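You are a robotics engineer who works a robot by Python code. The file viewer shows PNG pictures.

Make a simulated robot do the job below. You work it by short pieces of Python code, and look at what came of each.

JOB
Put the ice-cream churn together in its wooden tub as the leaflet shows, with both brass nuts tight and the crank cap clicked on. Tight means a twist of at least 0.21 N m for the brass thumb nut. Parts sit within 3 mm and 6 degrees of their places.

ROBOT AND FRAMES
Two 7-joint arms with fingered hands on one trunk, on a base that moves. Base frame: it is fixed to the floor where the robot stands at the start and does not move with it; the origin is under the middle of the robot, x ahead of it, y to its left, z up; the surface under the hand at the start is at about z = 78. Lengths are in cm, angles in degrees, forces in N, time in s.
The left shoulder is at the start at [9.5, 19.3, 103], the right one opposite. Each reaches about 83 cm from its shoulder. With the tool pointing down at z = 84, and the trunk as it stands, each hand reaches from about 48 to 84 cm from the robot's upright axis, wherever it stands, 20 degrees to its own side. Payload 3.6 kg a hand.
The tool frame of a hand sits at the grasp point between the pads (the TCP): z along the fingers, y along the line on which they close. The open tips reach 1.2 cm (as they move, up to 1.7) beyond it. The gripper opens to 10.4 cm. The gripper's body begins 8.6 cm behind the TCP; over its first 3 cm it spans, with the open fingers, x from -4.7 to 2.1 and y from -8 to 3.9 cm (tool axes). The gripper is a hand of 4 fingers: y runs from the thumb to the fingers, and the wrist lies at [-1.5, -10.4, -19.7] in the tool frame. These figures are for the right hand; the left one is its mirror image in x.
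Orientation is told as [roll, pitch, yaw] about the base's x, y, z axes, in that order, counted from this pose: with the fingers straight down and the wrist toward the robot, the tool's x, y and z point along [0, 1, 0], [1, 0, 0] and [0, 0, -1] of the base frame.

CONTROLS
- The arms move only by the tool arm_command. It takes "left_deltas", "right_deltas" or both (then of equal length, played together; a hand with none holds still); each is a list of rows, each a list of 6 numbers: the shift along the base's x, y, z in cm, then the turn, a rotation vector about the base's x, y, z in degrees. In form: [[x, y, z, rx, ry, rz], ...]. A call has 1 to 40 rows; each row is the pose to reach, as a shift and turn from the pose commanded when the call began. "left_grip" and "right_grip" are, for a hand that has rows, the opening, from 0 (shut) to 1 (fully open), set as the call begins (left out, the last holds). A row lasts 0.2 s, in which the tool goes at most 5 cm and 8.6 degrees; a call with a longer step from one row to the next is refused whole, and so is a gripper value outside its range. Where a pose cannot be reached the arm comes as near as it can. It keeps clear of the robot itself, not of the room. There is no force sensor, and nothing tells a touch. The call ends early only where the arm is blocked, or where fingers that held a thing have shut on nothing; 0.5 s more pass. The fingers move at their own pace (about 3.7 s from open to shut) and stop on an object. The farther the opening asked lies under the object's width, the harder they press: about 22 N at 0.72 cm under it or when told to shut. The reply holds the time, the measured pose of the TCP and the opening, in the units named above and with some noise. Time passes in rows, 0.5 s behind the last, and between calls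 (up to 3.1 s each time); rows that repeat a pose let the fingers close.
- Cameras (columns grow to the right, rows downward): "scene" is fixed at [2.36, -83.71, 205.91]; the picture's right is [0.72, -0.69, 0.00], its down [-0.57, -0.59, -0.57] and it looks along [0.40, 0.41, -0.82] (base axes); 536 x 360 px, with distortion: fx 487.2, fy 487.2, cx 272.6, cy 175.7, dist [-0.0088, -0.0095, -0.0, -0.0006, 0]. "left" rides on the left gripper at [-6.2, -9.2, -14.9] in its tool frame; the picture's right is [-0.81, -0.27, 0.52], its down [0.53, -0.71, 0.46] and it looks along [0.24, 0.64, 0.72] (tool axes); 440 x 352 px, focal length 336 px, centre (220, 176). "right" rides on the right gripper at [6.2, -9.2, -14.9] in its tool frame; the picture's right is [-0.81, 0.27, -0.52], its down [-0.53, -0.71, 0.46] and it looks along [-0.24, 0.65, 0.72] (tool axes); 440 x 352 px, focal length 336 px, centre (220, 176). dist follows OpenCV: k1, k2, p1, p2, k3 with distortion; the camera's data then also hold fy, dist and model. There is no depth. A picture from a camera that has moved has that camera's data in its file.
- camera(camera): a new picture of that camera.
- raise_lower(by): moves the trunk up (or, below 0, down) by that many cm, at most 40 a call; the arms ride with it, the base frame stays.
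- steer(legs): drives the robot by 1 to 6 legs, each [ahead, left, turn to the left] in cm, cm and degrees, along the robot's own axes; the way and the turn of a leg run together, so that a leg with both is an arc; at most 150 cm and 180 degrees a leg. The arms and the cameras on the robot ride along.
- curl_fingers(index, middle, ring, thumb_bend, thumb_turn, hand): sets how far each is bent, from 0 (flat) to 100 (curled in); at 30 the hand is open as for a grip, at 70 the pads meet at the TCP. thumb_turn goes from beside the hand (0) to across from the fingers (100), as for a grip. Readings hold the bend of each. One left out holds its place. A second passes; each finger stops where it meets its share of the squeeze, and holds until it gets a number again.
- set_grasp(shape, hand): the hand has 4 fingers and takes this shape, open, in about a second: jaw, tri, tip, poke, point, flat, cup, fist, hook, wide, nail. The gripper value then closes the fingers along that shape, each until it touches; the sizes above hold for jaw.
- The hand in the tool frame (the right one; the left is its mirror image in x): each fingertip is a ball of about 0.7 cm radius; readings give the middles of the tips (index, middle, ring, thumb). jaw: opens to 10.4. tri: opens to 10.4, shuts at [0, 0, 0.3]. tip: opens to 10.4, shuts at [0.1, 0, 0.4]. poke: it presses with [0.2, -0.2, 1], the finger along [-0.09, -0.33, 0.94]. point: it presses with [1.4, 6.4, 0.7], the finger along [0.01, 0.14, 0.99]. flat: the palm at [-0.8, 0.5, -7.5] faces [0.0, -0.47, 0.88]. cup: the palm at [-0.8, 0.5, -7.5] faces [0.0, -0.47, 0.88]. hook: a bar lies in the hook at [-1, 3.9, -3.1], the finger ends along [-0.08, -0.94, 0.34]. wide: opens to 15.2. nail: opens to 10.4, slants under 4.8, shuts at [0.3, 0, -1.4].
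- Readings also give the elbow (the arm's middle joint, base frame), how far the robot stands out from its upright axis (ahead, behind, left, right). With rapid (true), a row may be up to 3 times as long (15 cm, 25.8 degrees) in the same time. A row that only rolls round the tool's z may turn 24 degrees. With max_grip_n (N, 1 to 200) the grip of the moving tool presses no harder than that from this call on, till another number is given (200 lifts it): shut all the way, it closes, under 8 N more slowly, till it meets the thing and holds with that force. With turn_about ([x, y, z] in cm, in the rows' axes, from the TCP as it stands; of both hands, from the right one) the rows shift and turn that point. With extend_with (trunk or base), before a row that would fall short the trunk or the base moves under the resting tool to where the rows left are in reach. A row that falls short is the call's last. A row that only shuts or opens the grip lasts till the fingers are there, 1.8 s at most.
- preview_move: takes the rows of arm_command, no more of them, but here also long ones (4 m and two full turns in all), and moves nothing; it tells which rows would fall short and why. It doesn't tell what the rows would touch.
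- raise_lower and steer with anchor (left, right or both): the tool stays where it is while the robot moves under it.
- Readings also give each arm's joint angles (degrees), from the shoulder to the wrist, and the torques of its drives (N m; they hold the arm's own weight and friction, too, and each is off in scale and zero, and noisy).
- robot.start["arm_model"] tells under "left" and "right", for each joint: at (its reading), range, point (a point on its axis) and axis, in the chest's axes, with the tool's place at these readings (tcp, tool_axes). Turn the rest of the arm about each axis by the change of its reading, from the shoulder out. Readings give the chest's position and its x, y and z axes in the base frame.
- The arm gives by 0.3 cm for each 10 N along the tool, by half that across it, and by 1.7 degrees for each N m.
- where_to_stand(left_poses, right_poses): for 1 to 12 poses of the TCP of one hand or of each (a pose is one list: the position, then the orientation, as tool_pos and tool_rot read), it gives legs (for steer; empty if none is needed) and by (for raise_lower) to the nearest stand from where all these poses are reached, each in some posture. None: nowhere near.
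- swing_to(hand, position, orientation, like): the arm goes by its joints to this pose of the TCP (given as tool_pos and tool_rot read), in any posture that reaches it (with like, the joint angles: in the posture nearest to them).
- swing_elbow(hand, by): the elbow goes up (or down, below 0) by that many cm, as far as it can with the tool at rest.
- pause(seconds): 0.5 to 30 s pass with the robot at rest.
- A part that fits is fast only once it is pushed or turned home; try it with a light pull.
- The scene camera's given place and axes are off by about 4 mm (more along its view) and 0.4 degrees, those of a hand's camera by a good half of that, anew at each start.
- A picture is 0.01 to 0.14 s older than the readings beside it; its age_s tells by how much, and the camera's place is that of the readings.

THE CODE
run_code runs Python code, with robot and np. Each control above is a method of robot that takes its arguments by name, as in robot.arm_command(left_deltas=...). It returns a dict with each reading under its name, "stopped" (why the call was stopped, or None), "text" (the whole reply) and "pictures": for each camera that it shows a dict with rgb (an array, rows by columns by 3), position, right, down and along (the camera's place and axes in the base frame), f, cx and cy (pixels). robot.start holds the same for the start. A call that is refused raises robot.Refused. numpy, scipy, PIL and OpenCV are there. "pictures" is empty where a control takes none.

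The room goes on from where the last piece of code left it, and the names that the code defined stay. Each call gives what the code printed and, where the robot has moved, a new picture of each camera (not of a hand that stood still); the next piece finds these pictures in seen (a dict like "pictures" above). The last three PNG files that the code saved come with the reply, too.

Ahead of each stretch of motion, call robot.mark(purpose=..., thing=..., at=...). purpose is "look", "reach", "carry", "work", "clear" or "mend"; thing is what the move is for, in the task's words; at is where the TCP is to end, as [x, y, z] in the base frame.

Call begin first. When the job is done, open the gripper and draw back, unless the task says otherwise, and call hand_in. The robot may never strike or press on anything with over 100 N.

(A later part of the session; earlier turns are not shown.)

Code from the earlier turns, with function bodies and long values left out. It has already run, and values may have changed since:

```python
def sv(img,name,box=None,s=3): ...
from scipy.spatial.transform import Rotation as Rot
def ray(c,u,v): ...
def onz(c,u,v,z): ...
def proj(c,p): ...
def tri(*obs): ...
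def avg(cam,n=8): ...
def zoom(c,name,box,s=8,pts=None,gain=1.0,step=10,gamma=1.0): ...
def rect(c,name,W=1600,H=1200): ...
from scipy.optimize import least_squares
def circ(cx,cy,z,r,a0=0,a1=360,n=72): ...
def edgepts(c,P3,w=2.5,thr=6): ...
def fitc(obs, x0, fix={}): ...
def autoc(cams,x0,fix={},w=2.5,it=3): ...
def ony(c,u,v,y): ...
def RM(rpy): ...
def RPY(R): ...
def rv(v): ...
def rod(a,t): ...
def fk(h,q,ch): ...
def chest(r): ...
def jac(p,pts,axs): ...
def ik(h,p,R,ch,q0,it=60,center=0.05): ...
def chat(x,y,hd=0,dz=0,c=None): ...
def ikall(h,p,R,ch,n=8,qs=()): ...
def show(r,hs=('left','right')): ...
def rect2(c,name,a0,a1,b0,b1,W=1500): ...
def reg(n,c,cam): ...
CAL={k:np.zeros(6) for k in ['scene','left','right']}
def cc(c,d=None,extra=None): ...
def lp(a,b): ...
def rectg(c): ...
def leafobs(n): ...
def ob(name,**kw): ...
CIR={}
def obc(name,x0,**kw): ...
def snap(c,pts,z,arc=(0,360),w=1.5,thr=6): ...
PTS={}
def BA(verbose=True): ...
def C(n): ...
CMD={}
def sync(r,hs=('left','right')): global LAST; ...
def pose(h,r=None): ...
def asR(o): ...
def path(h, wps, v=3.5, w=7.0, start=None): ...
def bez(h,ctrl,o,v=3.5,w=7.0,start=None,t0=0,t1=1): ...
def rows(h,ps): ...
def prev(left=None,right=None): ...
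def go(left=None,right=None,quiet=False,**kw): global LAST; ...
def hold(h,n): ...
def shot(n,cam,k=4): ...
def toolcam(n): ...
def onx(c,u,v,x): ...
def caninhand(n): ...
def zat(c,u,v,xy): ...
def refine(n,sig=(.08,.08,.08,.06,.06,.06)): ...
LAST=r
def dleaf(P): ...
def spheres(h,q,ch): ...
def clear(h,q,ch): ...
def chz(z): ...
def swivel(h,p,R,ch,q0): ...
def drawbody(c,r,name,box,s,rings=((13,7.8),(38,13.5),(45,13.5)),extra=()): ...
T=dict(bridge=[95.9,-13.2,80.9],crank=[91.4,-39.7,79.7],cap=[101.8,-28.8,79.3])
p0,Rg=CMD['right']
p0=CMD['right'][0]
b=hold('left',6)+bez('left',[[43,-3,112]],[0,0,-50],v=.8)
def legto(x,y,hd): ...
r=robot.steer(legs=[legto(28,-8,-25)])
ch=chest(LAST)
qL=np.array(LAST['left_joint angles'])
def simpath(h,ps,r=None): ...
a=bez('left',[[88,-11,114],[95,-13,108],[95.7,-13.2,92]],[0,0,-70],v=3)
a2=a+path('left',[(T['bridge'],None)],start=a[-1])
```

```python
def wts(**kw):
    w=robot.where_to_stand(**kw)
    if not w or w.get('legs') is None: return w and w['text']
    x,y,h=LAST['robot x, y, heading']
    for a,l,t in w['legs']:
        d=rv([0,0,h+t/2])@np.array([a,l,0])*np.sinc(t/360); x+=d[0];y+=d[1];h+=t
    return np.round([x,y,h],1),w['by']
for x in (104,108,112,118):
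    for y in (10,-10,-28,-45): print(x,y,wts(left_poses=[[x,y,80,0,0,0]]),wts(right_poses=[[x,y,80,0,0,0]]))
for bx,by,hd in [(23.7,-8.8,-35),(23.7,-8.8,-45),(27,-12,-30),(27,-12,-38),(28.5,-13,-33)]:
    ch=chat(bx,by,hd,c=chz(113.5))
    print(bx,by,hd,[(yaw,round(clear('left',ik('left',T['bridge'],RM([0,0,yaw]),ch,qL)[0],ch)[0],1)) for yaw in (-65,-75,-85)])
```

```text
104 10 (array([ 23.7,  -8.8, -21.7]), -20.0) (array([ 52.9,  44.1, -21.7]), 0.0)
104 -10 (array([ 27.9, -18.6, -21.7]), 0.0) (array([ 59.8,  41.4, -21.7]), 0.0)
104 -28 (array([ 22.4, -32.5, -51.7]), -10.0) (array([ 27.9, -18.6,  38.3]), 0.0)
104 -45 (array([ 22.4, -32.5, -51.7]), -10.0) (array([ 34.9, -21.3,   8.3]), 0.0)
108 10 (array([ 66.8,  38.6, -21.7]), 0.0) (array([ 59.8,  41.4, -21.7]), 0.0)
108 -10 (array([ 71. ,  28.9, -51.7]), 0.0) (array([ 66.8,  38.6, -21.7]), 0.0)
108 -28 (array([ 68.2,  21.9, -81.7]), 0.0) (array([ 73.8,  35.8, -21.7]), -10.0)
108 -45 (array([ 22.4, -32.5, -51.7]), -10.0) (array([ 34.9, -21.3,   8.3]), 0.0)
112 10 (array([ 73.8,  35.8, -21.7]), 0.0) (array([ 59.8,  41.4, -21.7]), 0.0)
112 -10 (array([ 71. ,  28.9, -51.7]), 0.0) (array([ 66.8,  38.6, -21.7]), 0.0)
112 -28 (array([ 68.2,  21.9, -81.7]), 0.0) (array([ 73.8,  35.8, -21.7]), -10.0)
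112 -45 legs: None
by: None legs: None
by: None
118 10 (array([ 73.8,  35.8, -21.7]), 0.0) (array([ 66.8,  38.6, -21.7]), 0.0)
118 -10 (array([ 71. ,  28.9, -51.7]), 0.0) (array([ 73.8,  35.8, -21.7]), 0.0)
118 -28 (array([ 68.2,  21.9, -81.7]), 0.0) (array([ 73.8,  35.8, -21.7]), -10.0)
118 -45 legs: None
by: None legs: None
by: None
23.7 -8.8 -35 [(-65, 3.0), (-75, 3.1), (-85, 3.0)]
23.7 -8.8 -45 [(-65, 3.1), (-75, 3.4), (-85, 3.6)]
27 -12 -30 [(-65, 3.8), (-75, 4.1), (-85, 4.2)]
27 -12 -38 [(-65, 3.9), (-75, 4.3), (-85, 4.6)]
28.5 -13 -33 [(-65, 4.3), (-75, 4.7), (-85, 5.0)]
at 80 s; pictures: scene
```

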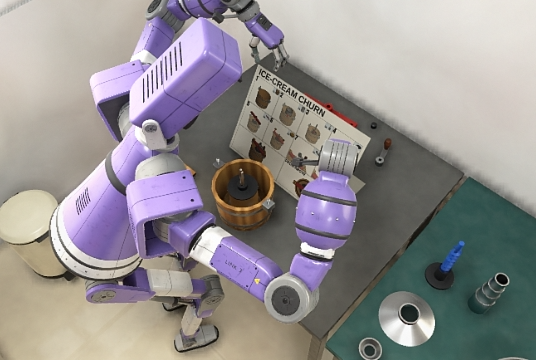

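```python
r=robot.steer(legs=[legto(28.5,-13.5,-33)]); sync(r); show(r)
a=bez('left',[[88,-17,114],[95,-13,108],[95.7,-13.2,92]],[0,0,-75],v=3)
a2=a+path('left',[(T['bridge'],None)],start=a[-1])
s=simpath('left',a2); print(s); t=prev(left=a2); print(t)
if t.startswith('every') and s[:len(a),-2].min()>3:
    r=go(left=a); print(clear('left',r['left_joint angles'],chest(r))); shot('L33','left'); zoom(L33,'a.png',(150,60,400,352),4)
```

```text
t 81.5 stopped None base [28.45, -12.79, -32.9] chest [33.45, -16.67, 113.44] [0.7163, -0.467, -0.5186]
  left [76.51, -22.05, 111.93] [-0.1, -0.1, -83.1] open 4.67 q [125.4, 63.4, -56.7, 112.9, 105.1, -85.8, 4.7] 
     tq [8.93, -0.72, 8.5, -1.99, 0.12, 0.39, 0.04] elbow [73.45, 12.31, 115.14] 
     tips [[-0.85, 3.12, 0.34], [0.88, 3.02, 0.44], [2.54, -0.71, -5.44], [-0.01, -3.09, 0.31]] [52.0, 52.0, 95.0, 52.0, 100.0]
  right [55.92, -55.04, 109.0] [-0.2, 0.1, 21.7] open 5.27 q [110.7, 61.3, -43.8, 112.1, 101.8, -89.0, -2.3] 
     tq [11.49, 0.46, 6.34, -0.34, 0.15, 0.68, 0.08] elbow [23.88, -64.78, 111.33] 
     tips [[0.8, 3.3, 0.46], [-0.88, 3.34, 0.42], [-2.47, -0.71, -5.61], [-0.01, -3.34, 0.33]] [50.0, 50.0, 95.0, 50.0, 100.0]
[[ 77.8  -21.48 112.13   0.    28.45  73.39  12.33 115.19   9.11  20.08]
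 [ 80.39 -20.31 112.32   0.    27.37  73.26  12.61 115.09   9.78  17.56]
 [ 82.98 -19.11 112.17   0.    26.64  73.18  12.81 114.93   9.84  15.07]
 [ 85.5  -17.92 111.59   0.    26.43  73.12  12.97 114.68   9.83  12.66]
 [ 87.87 -16.77 110.51   0.    26.92  73.06  13.13 114.3    9.74  10.43]
 [ 89.98 -15.74 108.9    0.    28.23  72.98  13.34 113.78   9.63   8.47]
 [ 91.74 -14.88 106.84   0.    30.35  72.86  13.62 113.14   9.54   6.88]
 [ 93.12 -14.21 104.43   0.    33.17  72.69  13.94 112.41   9.48   5.67]
 [ 94.14 -13.74 101.81   0.    36.49  72.48  14.28 111.65   9.11   4.83]
 [ 94.86 -13.43  99.07   0.    40.17  72.26  14.59 110.88   8.19   4.28]
 [ 95.34 -13.25  96.26   0.    44.07  72.05  14.85 110.11   7.3    3.98]
 [ 95.62 -13.19  93.42   0.    48.09  71.87  15.02 109.35   6.46   3.87]
 [ 95.7  -13.2   92.     0.    50.13  71.79  15.07 108.97   6.06   3.87]
 [ 95.75 -13.2   89.22   0.    53.72  71.68  15.07 108.19   5.41   3.88]
 [ 95.8  -13.2   86.45   0.    57.12  71.63  14.91 107.36   4.93   3.89]
 [ 95.85 -13.2   83.68   0.    60.3   71.62  14.62 106.45   4.64   3.91]
 [ 95.9  -13.2   80.9    0.    60.13  71.65  14.17 105.46   4.59   3.95]]
every row is in reach
left fingertips at the last pose, as now bent (base frame): [[95.9, -16.3, 80.5], [97.5, -15.7, 80.5], [98.1, -11.7, 86.4], [95.0, -10.1, 80.6]]
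t 84.6 stopped None base [28.47, -12.81, -32.9] chest [33.51, -16.71, 113.37] [0.716, -0.4673, -0.5187]
  left [95.7, -13.29, 92.14] [0.0, -0.3, -75.2] open 4.67 q [99.2, 69.3, -61.1, 82.4, 101.7, -65.5, -34.8] 
     tq [10.14, 3.31, 10.24, 0.92, 0.3, 0.4, 0.03] elbow [71.63, 14.9, 108.68] 
     tips [[-0.85, 3.12, 0.34], [0.88, 3.02, 0.44], [2.54, -0.71, -5.44], [-0.01, -3.09, 0.31]] [52.0, 52.0, 95.0, 52.0, 100.0]
  err left [ 0.   -0.09  0.14] [-0.29 -0.08 -0.2 ] open 4.67
(5.989715000125186, 3.849103526231457)
at 85 s; pictures: scene, right, left, a.png
```

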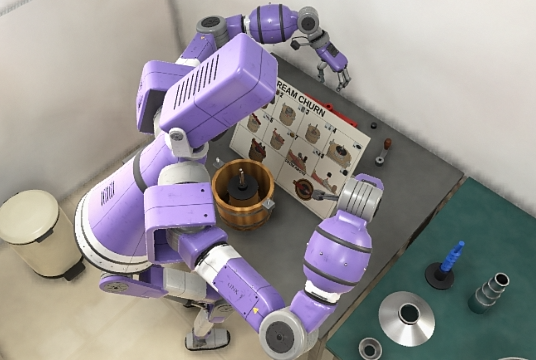

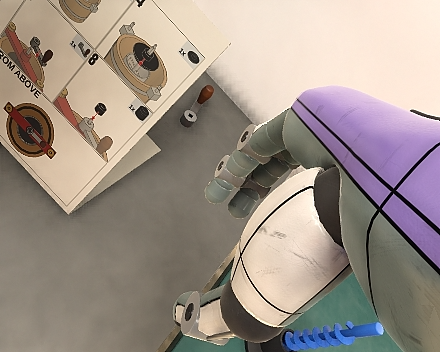

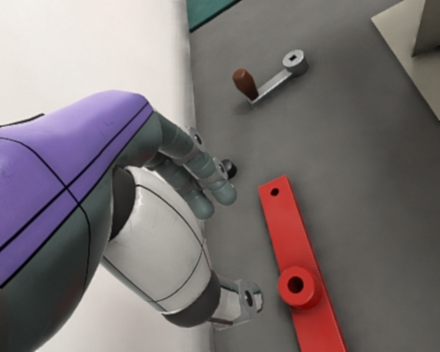

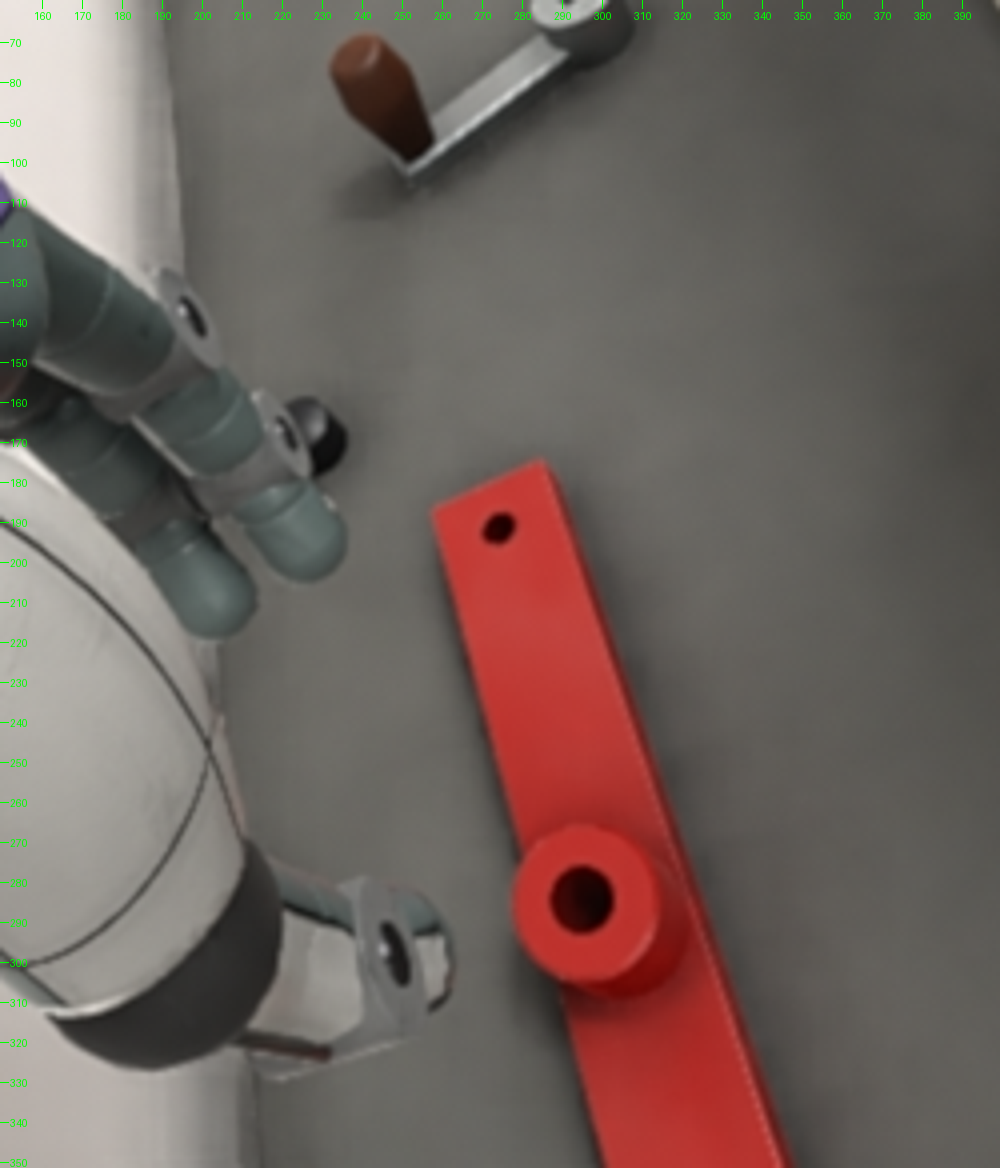

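```python
shot('R33','right'); leafobs('R33')
ob('brh',L33=(295,284.2),S0=(328,105.7)); ob('bre',L33=(274,191.3),S0=(351,123.9)); ob('crh',L33=(292.7,58.2)); ob('lfb',L33=(371,18)); ob('brc',L33=(257,187),S0=(357.4,123))
zoom(L33,'a.png',(222,40,322,115),13); zoom(R33,'b.png',(140,75,230,165),11); zoom(L33,'c.png',(355,0,440,70),10)
BA(False); print(CAL,{k:PTS[k] for k in('brh','bre','brc','crh','lfb')})
c=C('L33'); print(fitc([(c,[(277.3,286),(294,265.3),(314,285),(297,305)])],[96,-13,81,1.5],{2:PTS['brh'][2]}),fitc([(c,[(287,284),(295,275.7),(303,284),(295,293)])],[96,-13,81,1.5],{2:PTS['brh'][2]}))
zb=PTS['bre'][2]; e=[onz(c,*uv,zb) for uv in [(257,187),(284.7,174),(301,351),(344,349)]]; print(e,np.degrees(np.arctan2(*(e[2]-e[0])[[1,0]])),np.degrees(np.arctan2(*(e[3]-e[1])[[1,0]])))
print(fitc([(c,[(269.8,192.5),(275,187.3),(278.3,190),(273.5,195.3)])],[96,-23,81,.5],{2:zb}))
```

```text
{'scene': array([ 0.07,  0.18, -0.22, -0.07, -0.28,  0.37]), 'left': array([-0.03, -0.09, -0.12,  0.02,  0.06,  0.03]), 'right': array([ 0.11, -0.09,  0.56,  0.  , -0.09,  0.17])} {'brh': array([ 95.71, -13.27,  81.26]), 'bre': array([ 96.77, -23.26,  79.19]), 'brc': array([ 98.55, -24.49,  79.13]), 'crh': array([ 91.32, -39.67,  79.98]), 'lfb': array([ 81.86, -41.96,  78.25])}
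(array([ 95.7 , -13.24,  81.26,   1.5 ]), 0.012, 4) (array([ 95.71, -13.27,  81.26,   0.65]), 0.004, 4)
[array([ 98.52, -24.44,  79.19]), array([ 95.34, -24.8 ,  79.19]), array([96.86, -8.89, 79.19]), array([93.63, -8.65, 79.19])] 96.09805435233518 96.03412976437079
(array([ 96.77, -23.26,  79.19,   0.45]), 0.009, 4)
at 85 s; pictures: a.png, b.png, c.png
```

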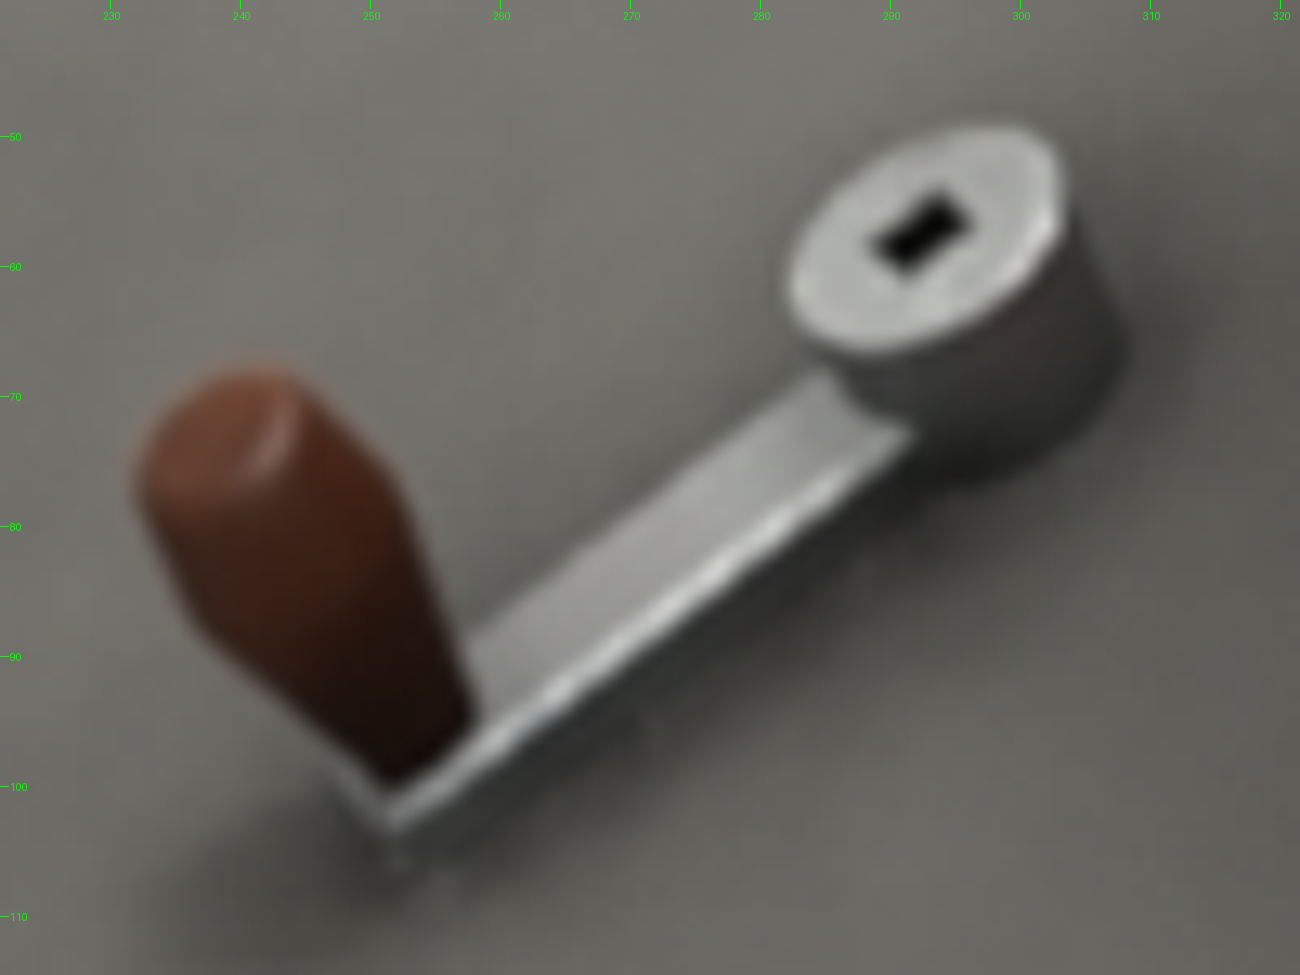

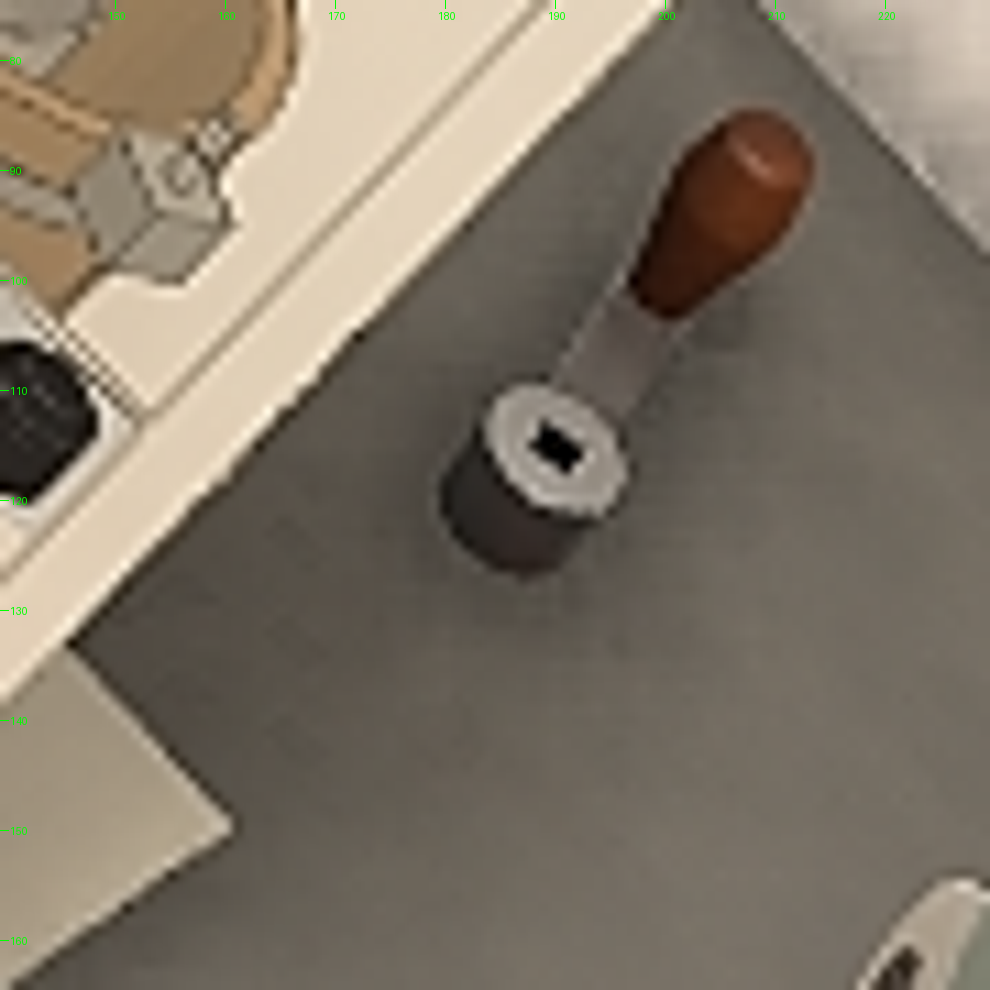

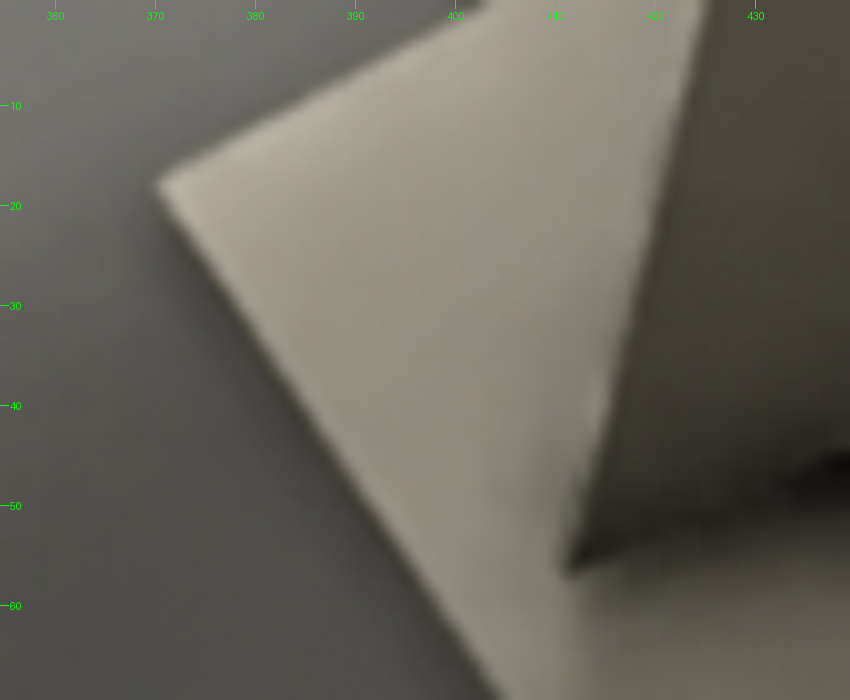

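```python
ob('crh',L33=(292.3,57.4),R33=(190,115.2)); ob('lfb',L33=(369.8,17.7),R33=(161,149.6)); BA(False); print({k:PTS[k] for k in('brh','bre','brc','crh','lfb')})
BR_=PTS['brh'].copy(); Rl=CMD['left'][1]
r=go(left=bez('left',[np.r_[BR_[:2],83]],None,v=2.2))
e=pose('left')[0]-CMD['left'][0]
r=go(left=path('left',[(np.r_[BR_[:2]-.6*e[:2],80.7],None,.8)])); print(clear('left',r['left_joint angles'],chest(r)))
shot('L34','left'); zoom(L34,'a.png',(150,100,330,352),5,pts=proj(C('L34'),circ(*BR_,1.5,n=24)))
```

```text
{'brh': array([ 95.68, -13.27,  81.21]), 'bre': array([ 96.74, -23.26,  79.15]), 'brc': array([ 98.52, -24.49,  79.09]), 'crh': array([ 91.28, -39.74,  80.02]), 'lfb': array([ 81.89, -42.02,  78.25])}
t 86.2 stopped None base [28.47, -12.8, -32.9] chest [33.5, -16.7, 113.41] [0.7162, -0.4674, -0.5183]
  left [95.55, -13.31, 83.09] [-0.1, -0.3, -75.1] open 4.67 q [90.3, 67.4, -64.8, 79.2, 103.1, -54.0, -41.2] 
     tq [10.31, 5.18, 10.12, 1.78, 0.27, 0.36, 0.09] elbow [71.67, 14.64, 106.2] 
     tips [[-0.85, 3.12, 0.34], [0.88, 3.02, 0.44], [2.54, -0.71, -5.44], [-0.01, -3.09, 0.31]] [52.0, 52.0, 95.0, 52.0, 100.0]
  err left [-0.13 -0.04  0.09] [-0.32  0.02 -0.1 ] open 4.67
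t 87.3 stopped None base [28.47, -12.81, -32.9] chest [33.5, -16.7, 113.41] [0.7162, -0.4674, -0.5183]
  left [95.71, -13.25, 80.69] [-0.1, -0.3, -75.2] open 4.67 q [87.7, 66.1, -64.7, 77.2, 103.7, -51.8, -43.6] 
     tq [10.5, 5.28, 9.87, 1.91, 0.31, 0.37, 0.08] elbow [71.51, 14.16, 104.89] 
     tips [[-0.85, 3.12, 0.34], [0.88, 3.02, 0.44], [2.54, -0.71, -5.44], [-0.01, -3.09, 0.31]] [52.0, 52.0, 95.0, 52.0, 100.0]
  err left [-0.05 -0.01 -0.01] [-0.32  0.02 -0.2 ] open 4.67
(4.622646729670149, 4.068575596474784)
at 87 s; pictures: scene, left, a.png
```

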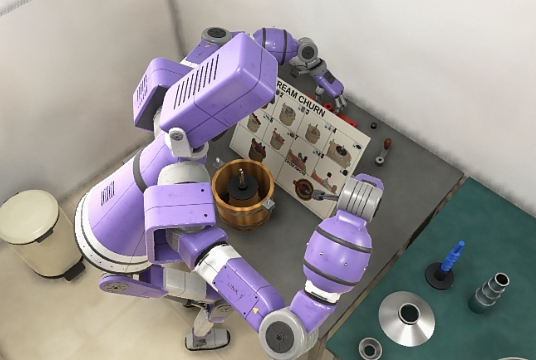

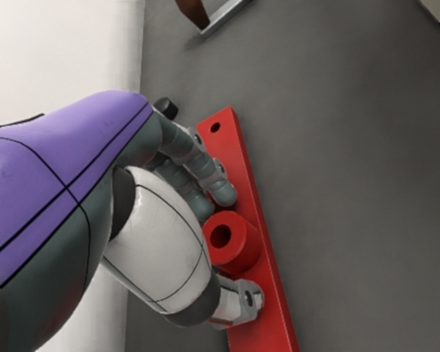

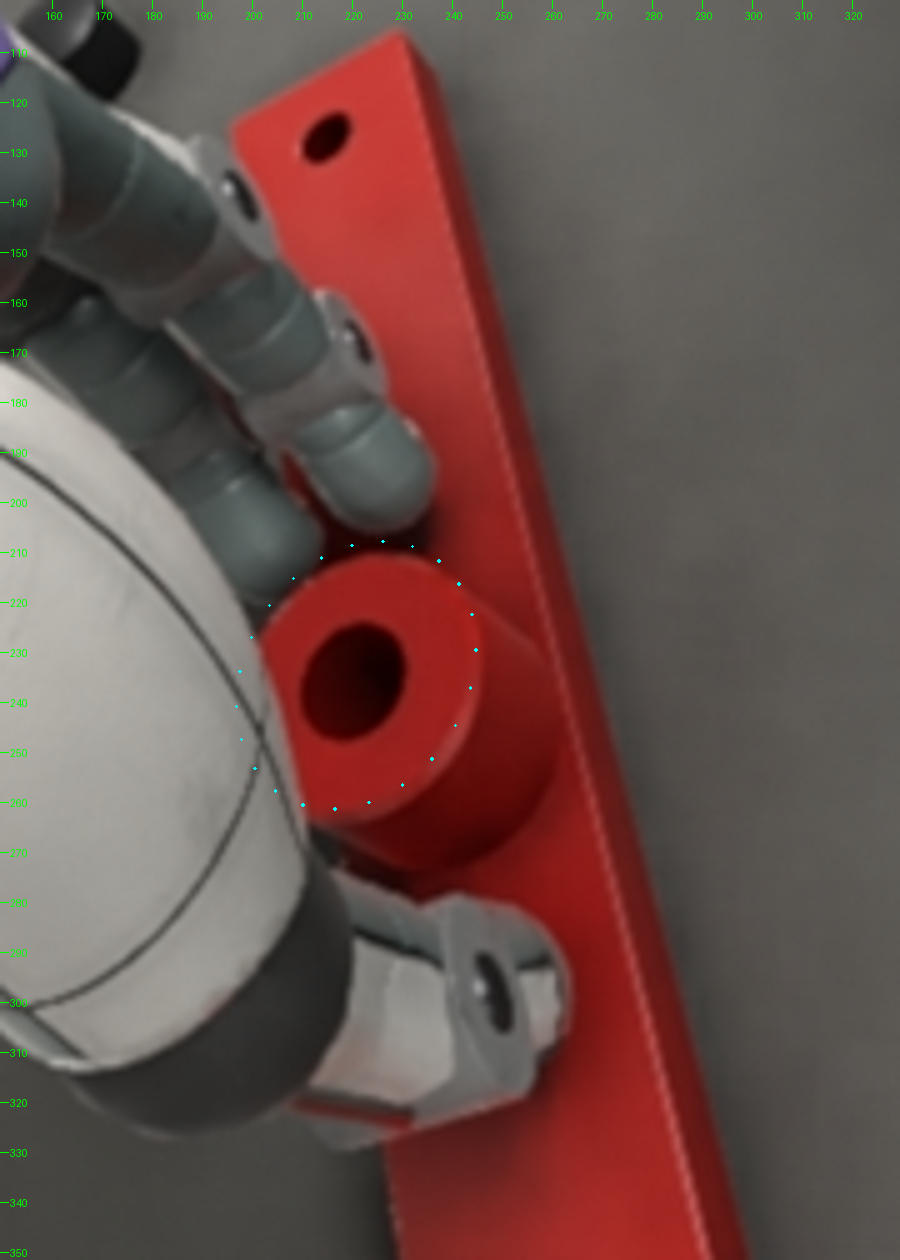

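```python
ob('brh',L34=(220,235.9)); ob('bre',L34=(214.8,126.8)); ob('brc',L34=(195.5,124.3)); BA(False); print({k:PTS[k] for k in('brh','bre','brc')})
r=go(left=hold('left',4),left_grip=0.0,max_grip_n=20); shot('L35','left')
robot.mark(purpose='carry',thing='red bridge',at=[48.9,-22,94])
r=go(left=path('left',[(CMD['left'][0]+[0,0,2],None,.7)])); shot('L36','left')
zoom(L35,'a.png',(140,90,330,352),4.5);zoom(L36,'b.png',(140,90,330,352),4.5)
```

```text
{'brh': array([ 95.74, -13.24,  81.11]), 'bre': array([ 96.75, -23.25,  79.09]), 'brc': array([ 98.52, -24.46,  79.08])}
t 89.8 stopped None base [28.47, -12.81, -32.9] chest [33.51, -16.7, 113.41] [0.7161, -0.4674, -0.5184]
  left [95.71, -13.25, 80.64] [-0.1, -0.4, -75.1] open 2.04 q [87.6, 66.2, -64.7, 77.2, 103.6, -51.6, -43.5] 
     tq [10.79, 5.14, 10.27, 1.43, 0.33, 0.29, 0.02] elbow [71.51, 14.16, 104.89] 
     tips [[-0.89, 1.84, 0.45], [0.98, 1.73, 0.25], [2.54, -0.61, -6.41], [-0.13, -1.77, 0.31]] [61.0, 63.0, 100.0, 62.0, 100.0]
  err left [-0.05 -0.01 -0.06] [-0.41 -0.01 -0.1 ] open 2.04
t 90.9 stopped None base [28.47, -12.81, -32.9] chest [33.53, -16.7, 113.4] [0.716, -0.4674, -0.5185]
  left [95.71, -13.16, 82.52] [0.0, -0.5, -75.4] open 2.02 q [89.2, 67.1, -63.9, 78.6, 103.0, -53.9, -41.9] 
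     tq [12.38, 5.53, 12.14, 2.25, 0.52, 0.38, 0.15] elbow [71.44, 14.72, 105.78] 
     tips [[-0.89, 1.84, 0.45], [0.96, 1.73, 0.32], [2.51, -0.55, -6.55], [-0.09, -1.79, 0.33]] [61.0, 62.0, 100.0, 62.0, 100.0]
  err left [-0.05  0.08 -0.18] [-0.48 -0.13 -0.4 ] open 2.02
at 91 s; pictures: scene, left, a.png, b.png
```

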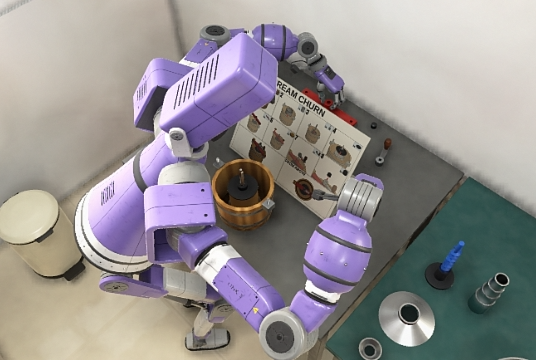

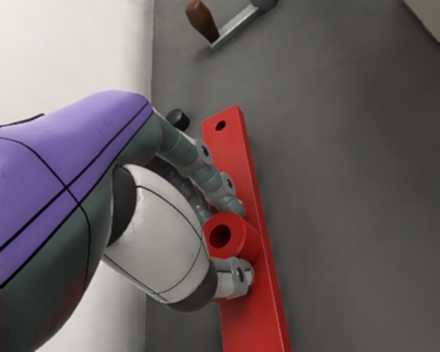

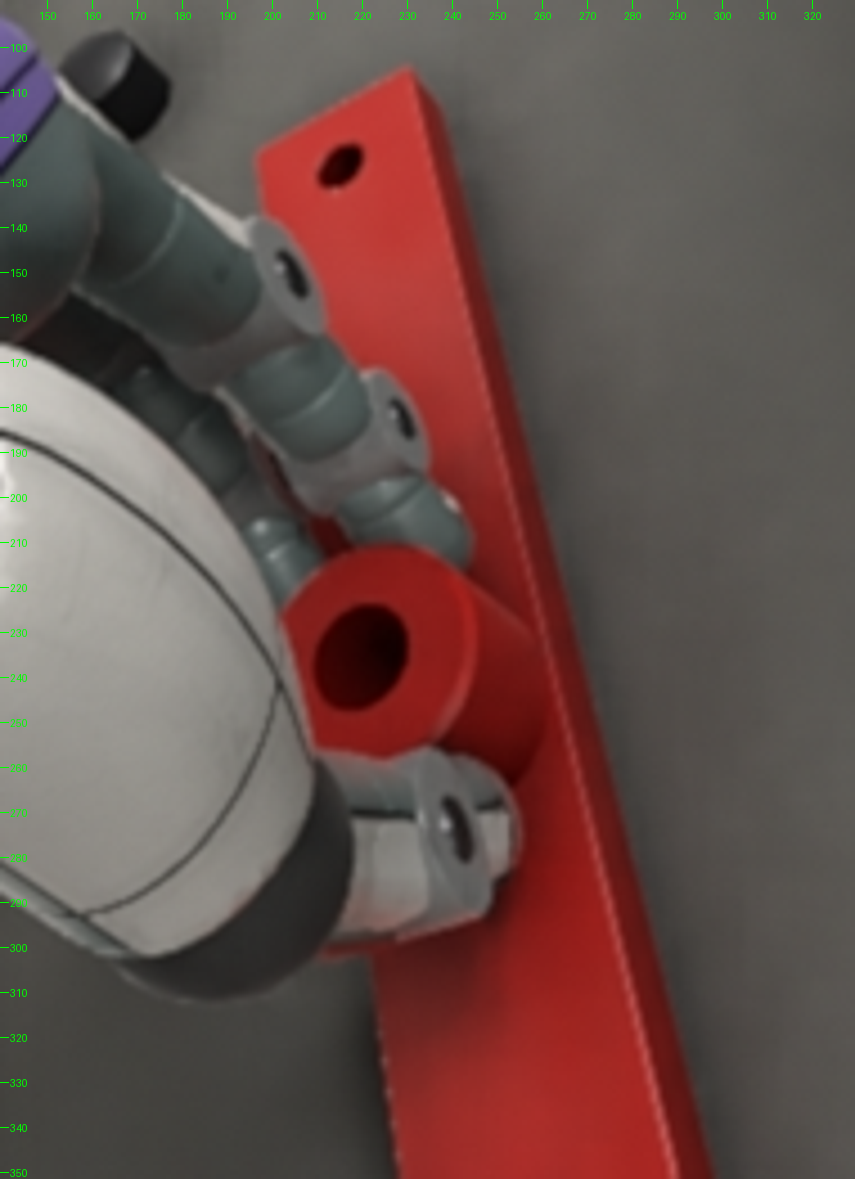

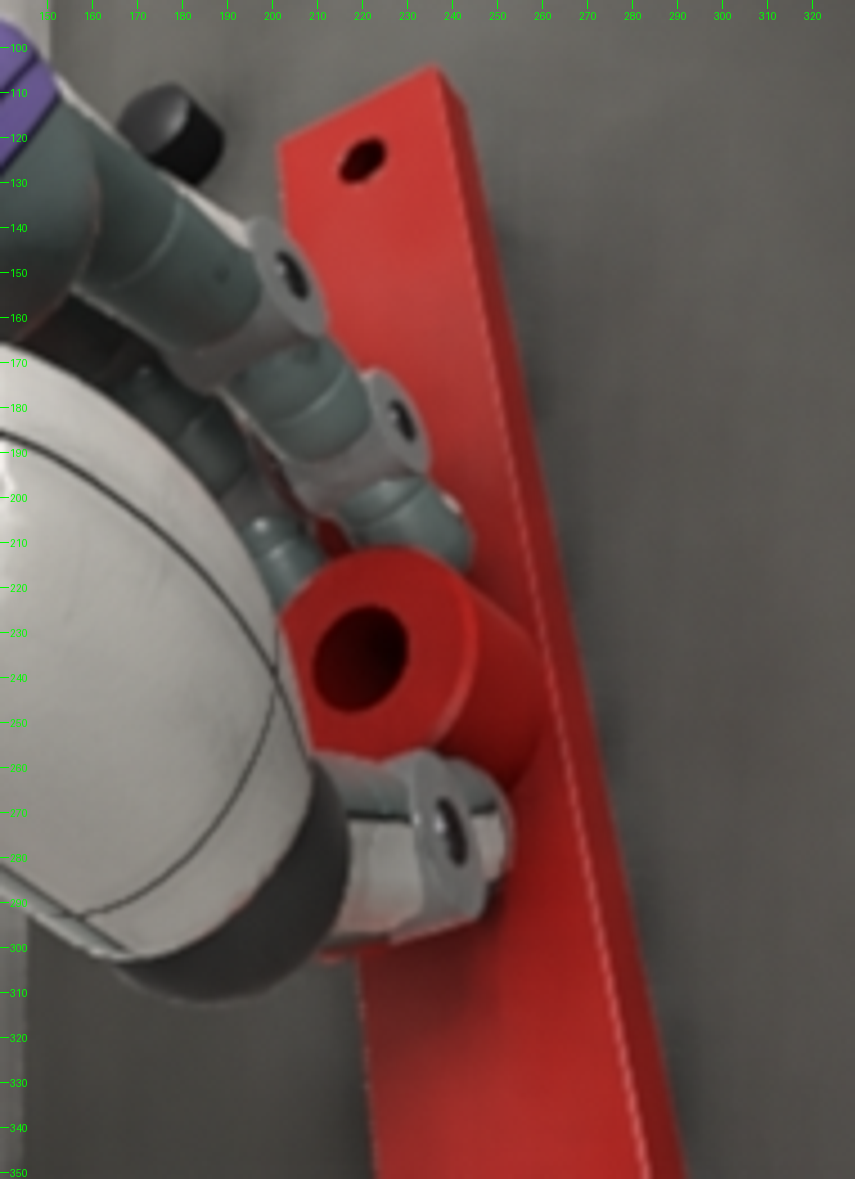

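```python
p0=CMD['left'][0]
a=bez('left',[p0+[-1,0,18],[92,-16,112],[86,-21,113]],[0,0,-88],v=3,t0=.6)
s=simpath('left',a); print(s[:,-2:].min(0),s[:,4].min()); t=prev(left=a); print(t)
if t.startswith('every'):
    r=go(left=a); shot('L37','left')
    if not r['stopped']:
        r=robot.steer(legs=[legto(-2,-21,0)]); sync(r); show(r); shot('L38','left')
        zoom(L37,'a.png',(140,40,440,352),4);zoom(L38,'b.png',(140,40,440,352),4)
```

```text
[4.63 4.05] 22.36409789907485
every row is in reach
left fingertips at the last pose, as now bent (base frame): [[85.1, -22.7, 112.6], [86.9, -22.6, 112.7], [88.4, -20.3, 119.6], [85.9, -19.1, 112.7]]
t 94.0 stopped None base [28.47, -12.8, -32.9] chest [33.53, -16.71, 113.36] [0.7159, -0.4672, -0.5189]
  left [85.91, -20.92, 113.01] [-0.2, -0.1, -88.0] open 2.02 q [124.9, 57.2, -55.9, 88.0, 104.8, -92.3, -18.2] 
     tq [12.64, -1.04, 9.88, -0.41, 0.33, 0.55, 0.01] elbow [74.53, 9.2, 115.24] 
     tips [[-0.89, 1.84, 0.45], [0.96, 1.73, 0.32], [2.49, -0.35, -6.63], [-0.09, -1.79, 0.33]] [61.0, 62.0, 100.0, 62.0, 100.0]
  err left [-0.09  0.08  0.01] [-0.11  0.2  -0.  ] open 2.02
t 96.4 stopped None base [-1.66, -21.41, 0.0] chest [4.29, -21.71, 113.41] [0.8551, -0.0023, -0.5185]
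  left [50.8, 3.25, 112.84] [-0.1, -0.2, -55.1] open 1.98 q [124.8, 57.2, -55.9, 88.0, 104.8, -92.3, -18.3] 
     tq [12.87, -0.82, 10.11, 0.24, 0.31, 0.58, 0.08] elbow [25.11, 22.15, 115.41] 
     tips [[-0.99, 1.66, 0.41], [0.96, 1.73, 0.32], [2.49, -0.35, -6.63], [-0.09, -1.79, 0.33]] [61.0, 62.0, 100.0, 62.0, 100.0]
  right [44.05, -41.75, 109.19] [-0.1, 0.0, 54.6] open 5.27 q [110.8, 61.2, -43.8, 112.1, 101.9, -89.1, -2.3] 
     tq [10.85, 1.29, 6.41, -0.1, 0.1, 0.79, 0.09] elbow [22.88, -67.56, 111.45] 
     tips [[0.8, 3.3, 0.46], [-0.88, 3.34, 0.42], [-2.47, -0.71, -5.61], [-0.01, -3.34, 0.33]] [50.0, 50.0, 95.0, 50.0, 100.0]
at 96 s; pictures: scene, right, left, a.png, b.png
```

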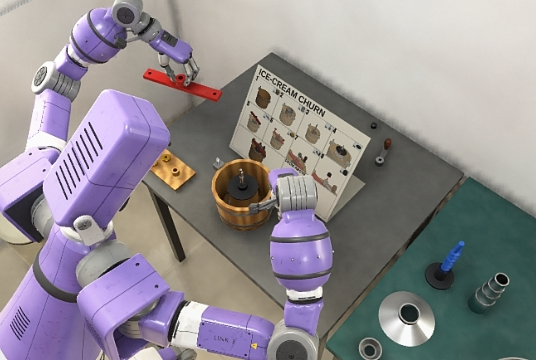

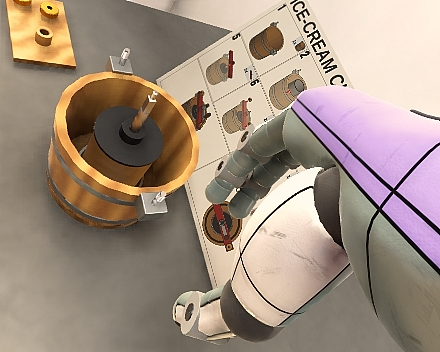

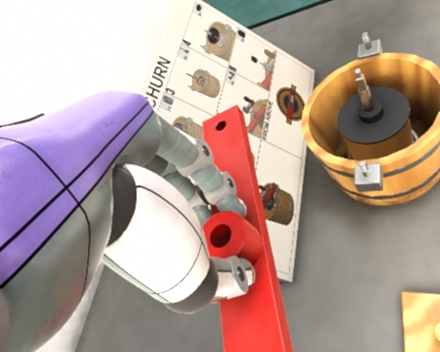

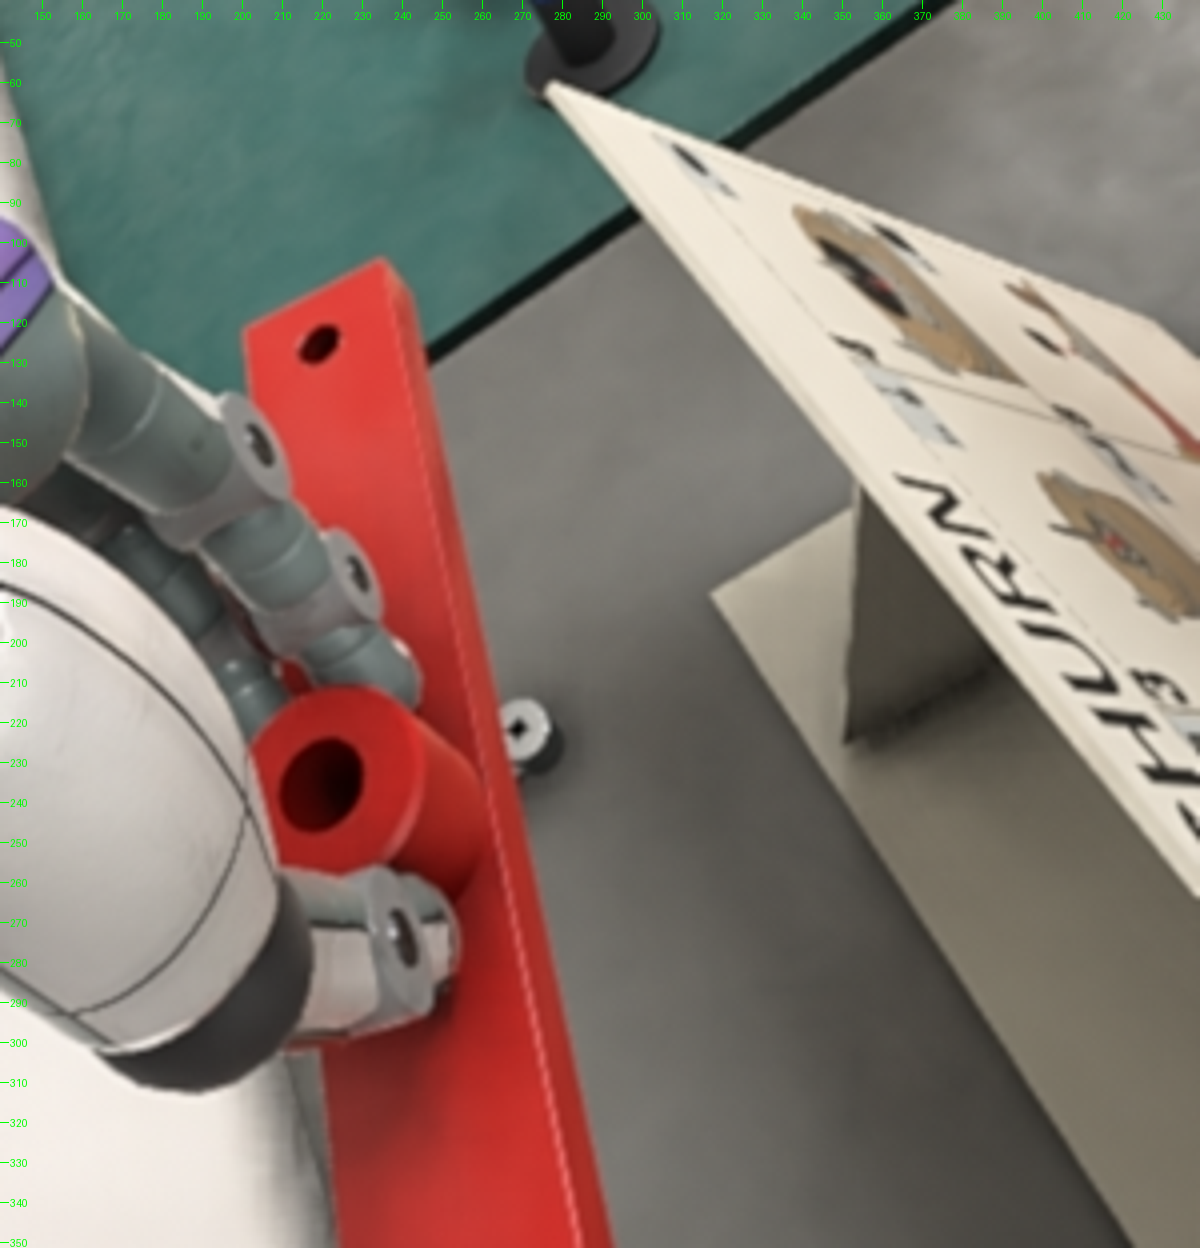

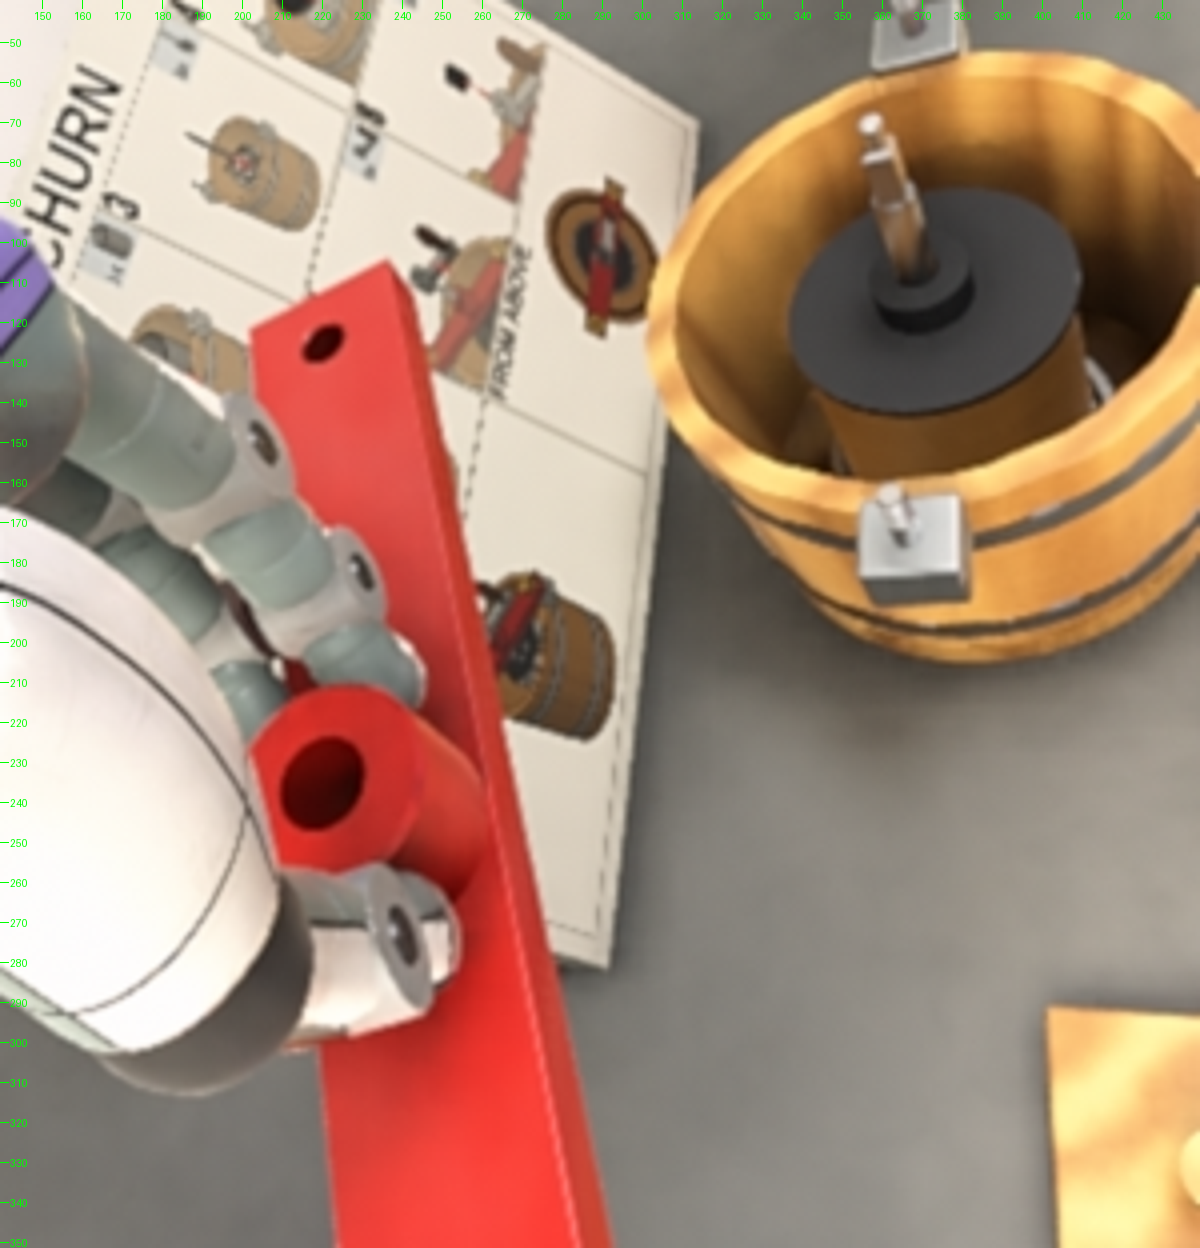

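```python
BP=dict(c=[0,0,0],hR=[10.03,0,-2.03],hL=[-10.03,0,-2.03],Rp=[11.36,1.6,-2.03],Rm=[11.36,-1.6,-2.03],Lp=[-11.36,1.6,-2.03],Lm=[-11.36,-1.6,-2.03])
def fitbridge(obs,lines=(),p0=None,yaw0=-87,zs=.3,ts=1.0):
    def res(x):
        R=Rot.from_euler('xyz',x[3:],degrees=True).as_matrix(); out=[[(x[2]-p0[2])/zs,x[3]/ts,x[4]/ts]]
        for c,k,uv in obs: out.append((proj(c,x[:3]+R@np.array(BP[k]))-uv)/(.3 if k in('c','hR','hL') else .5))
        for c,yy,uv in lines:
            a,b=proj(c,[x[:3]+R@[3,yy,-2.03],x[:3]+R@[-4,yy,-2.03]]); d=(b-a)/np.linalg.norm(b-a); w=np.array(uv)-a; out.append([(d[0]*w[1]-d[1]*w[0])/.5])
        return np.concatenate(out)
    s=least_squares(res,np.r_[p0,0,0,yaw0]); x=s.x; R=Rot.from_euler('xyz',x[3:],degrees=True).as_matrix()
    print('bridge',x,'rms',np.sqrt(np.mean(s.fun**2)).round(2),'holes(bottom)',x[:3]+R@[10.02,0,-3.1],x[:3]+R@[0,0,-3.1],x[:3]+R@[-10.02,0,-3.1]); return x[:3],R
leafobs('L38'); ob('dtop3',L38=(357,70.5)); refine('L38'); c=C('L38'); p,R=pose('left')
bp,bR=fitbridge([(c,'c',(220,235.2)),(c,'hR',(220.1,125)),(c,'Rp',(201.8,122)),(c,'Rm',(236.5,104.3))],[(c,1.6,(224,350)),(c,-1.6,(284.7,350))],p+[0,0,.47],-66)
sR,sL=PTS['sRtop'],PTS['sLtop']; SY=np.degrees(np.arctan2(*(sR-sL)[[1,0]])); print(sR,sL,SY,PTS['dtop3'])
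def totarget(h,op,oR,tp,tR):
    p,R=pose(h); D=tR@oR.T; return np.array(tp)+D@(p-op),D@R
tp,tR=totarget('left',bp,bR,[48.87,-21.92,102.2],rv([0,0,SY])); print(tp,RPY(tR))
a=bez('left',[[49.5,-8,107],tp+[0,0,3.5],tp],tR,v=2.8,t1=.8); print(prev(left=a))
r=go(left=a); shot('L39','left'); shot('R39','right')
zoom(L39,'a.png',(170,90,400,352),5);zoom(R39,'b.png',(90,0,240,220),6)
```

```text
L38 shift [-0.01 -0.09  0.11] [ 0.06 -0.   -0.04]
bridge [ 50.76   3.04 113.41   0.26   0.86 -66.56] rms 0.5 holes(bottom) [ 54.74  -6.11 110.16] [ 50.75   3.09 110.31] [ 46.77  12.28 110.46]
[ 49.44 -32.01  93.91] [ 48.39 -11.99  93.93] -87.00223532163426 [ 48.84 -21.85  97.88]
[ 48.98 -21.75 101.63] [ -0.52  -0.99 -75.53]
every row is in reach
left fingertips at the last pose, as now bent (base frame): [[48.3, -23.7, 101.3], [50.2, -23.3, 101.4], [51.2, -20.6, 108.3], [48.4, -20.0, 101.4]]
t 99.1 stopped None base [-1.69, -21.42, 0.1] chest [4.43, -21.77, 113.39] [0.8542, -0.0021, -0.52]
  left [48.85, -21.68, 101.58] [-0.2, -0.8, -75.5] open 1.98 q [115.2, 32.8, -65.2, 99.2, 95.1, -74.8, -9.9] 
     tq [14.16, 0.11, 12.16, 0.74, 0.29, 0.68, 0.0] elbow [33.58, 11.94, 110.39] 
     tips [[-0.95, 1.77, 0.49], [0.89, 1.71, 0.35], [2.49, -0.35, -6.63], [-0.05, -1.81, 0.38]] [61.0, 63.0, 100.0, 62.0, 100.0]
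  err left [-0.13  0.07 -0.05] [ 0.26 -0.26  0.04] open 1.98
at 99 s; pictures: scene, left, a.png, b.png
```

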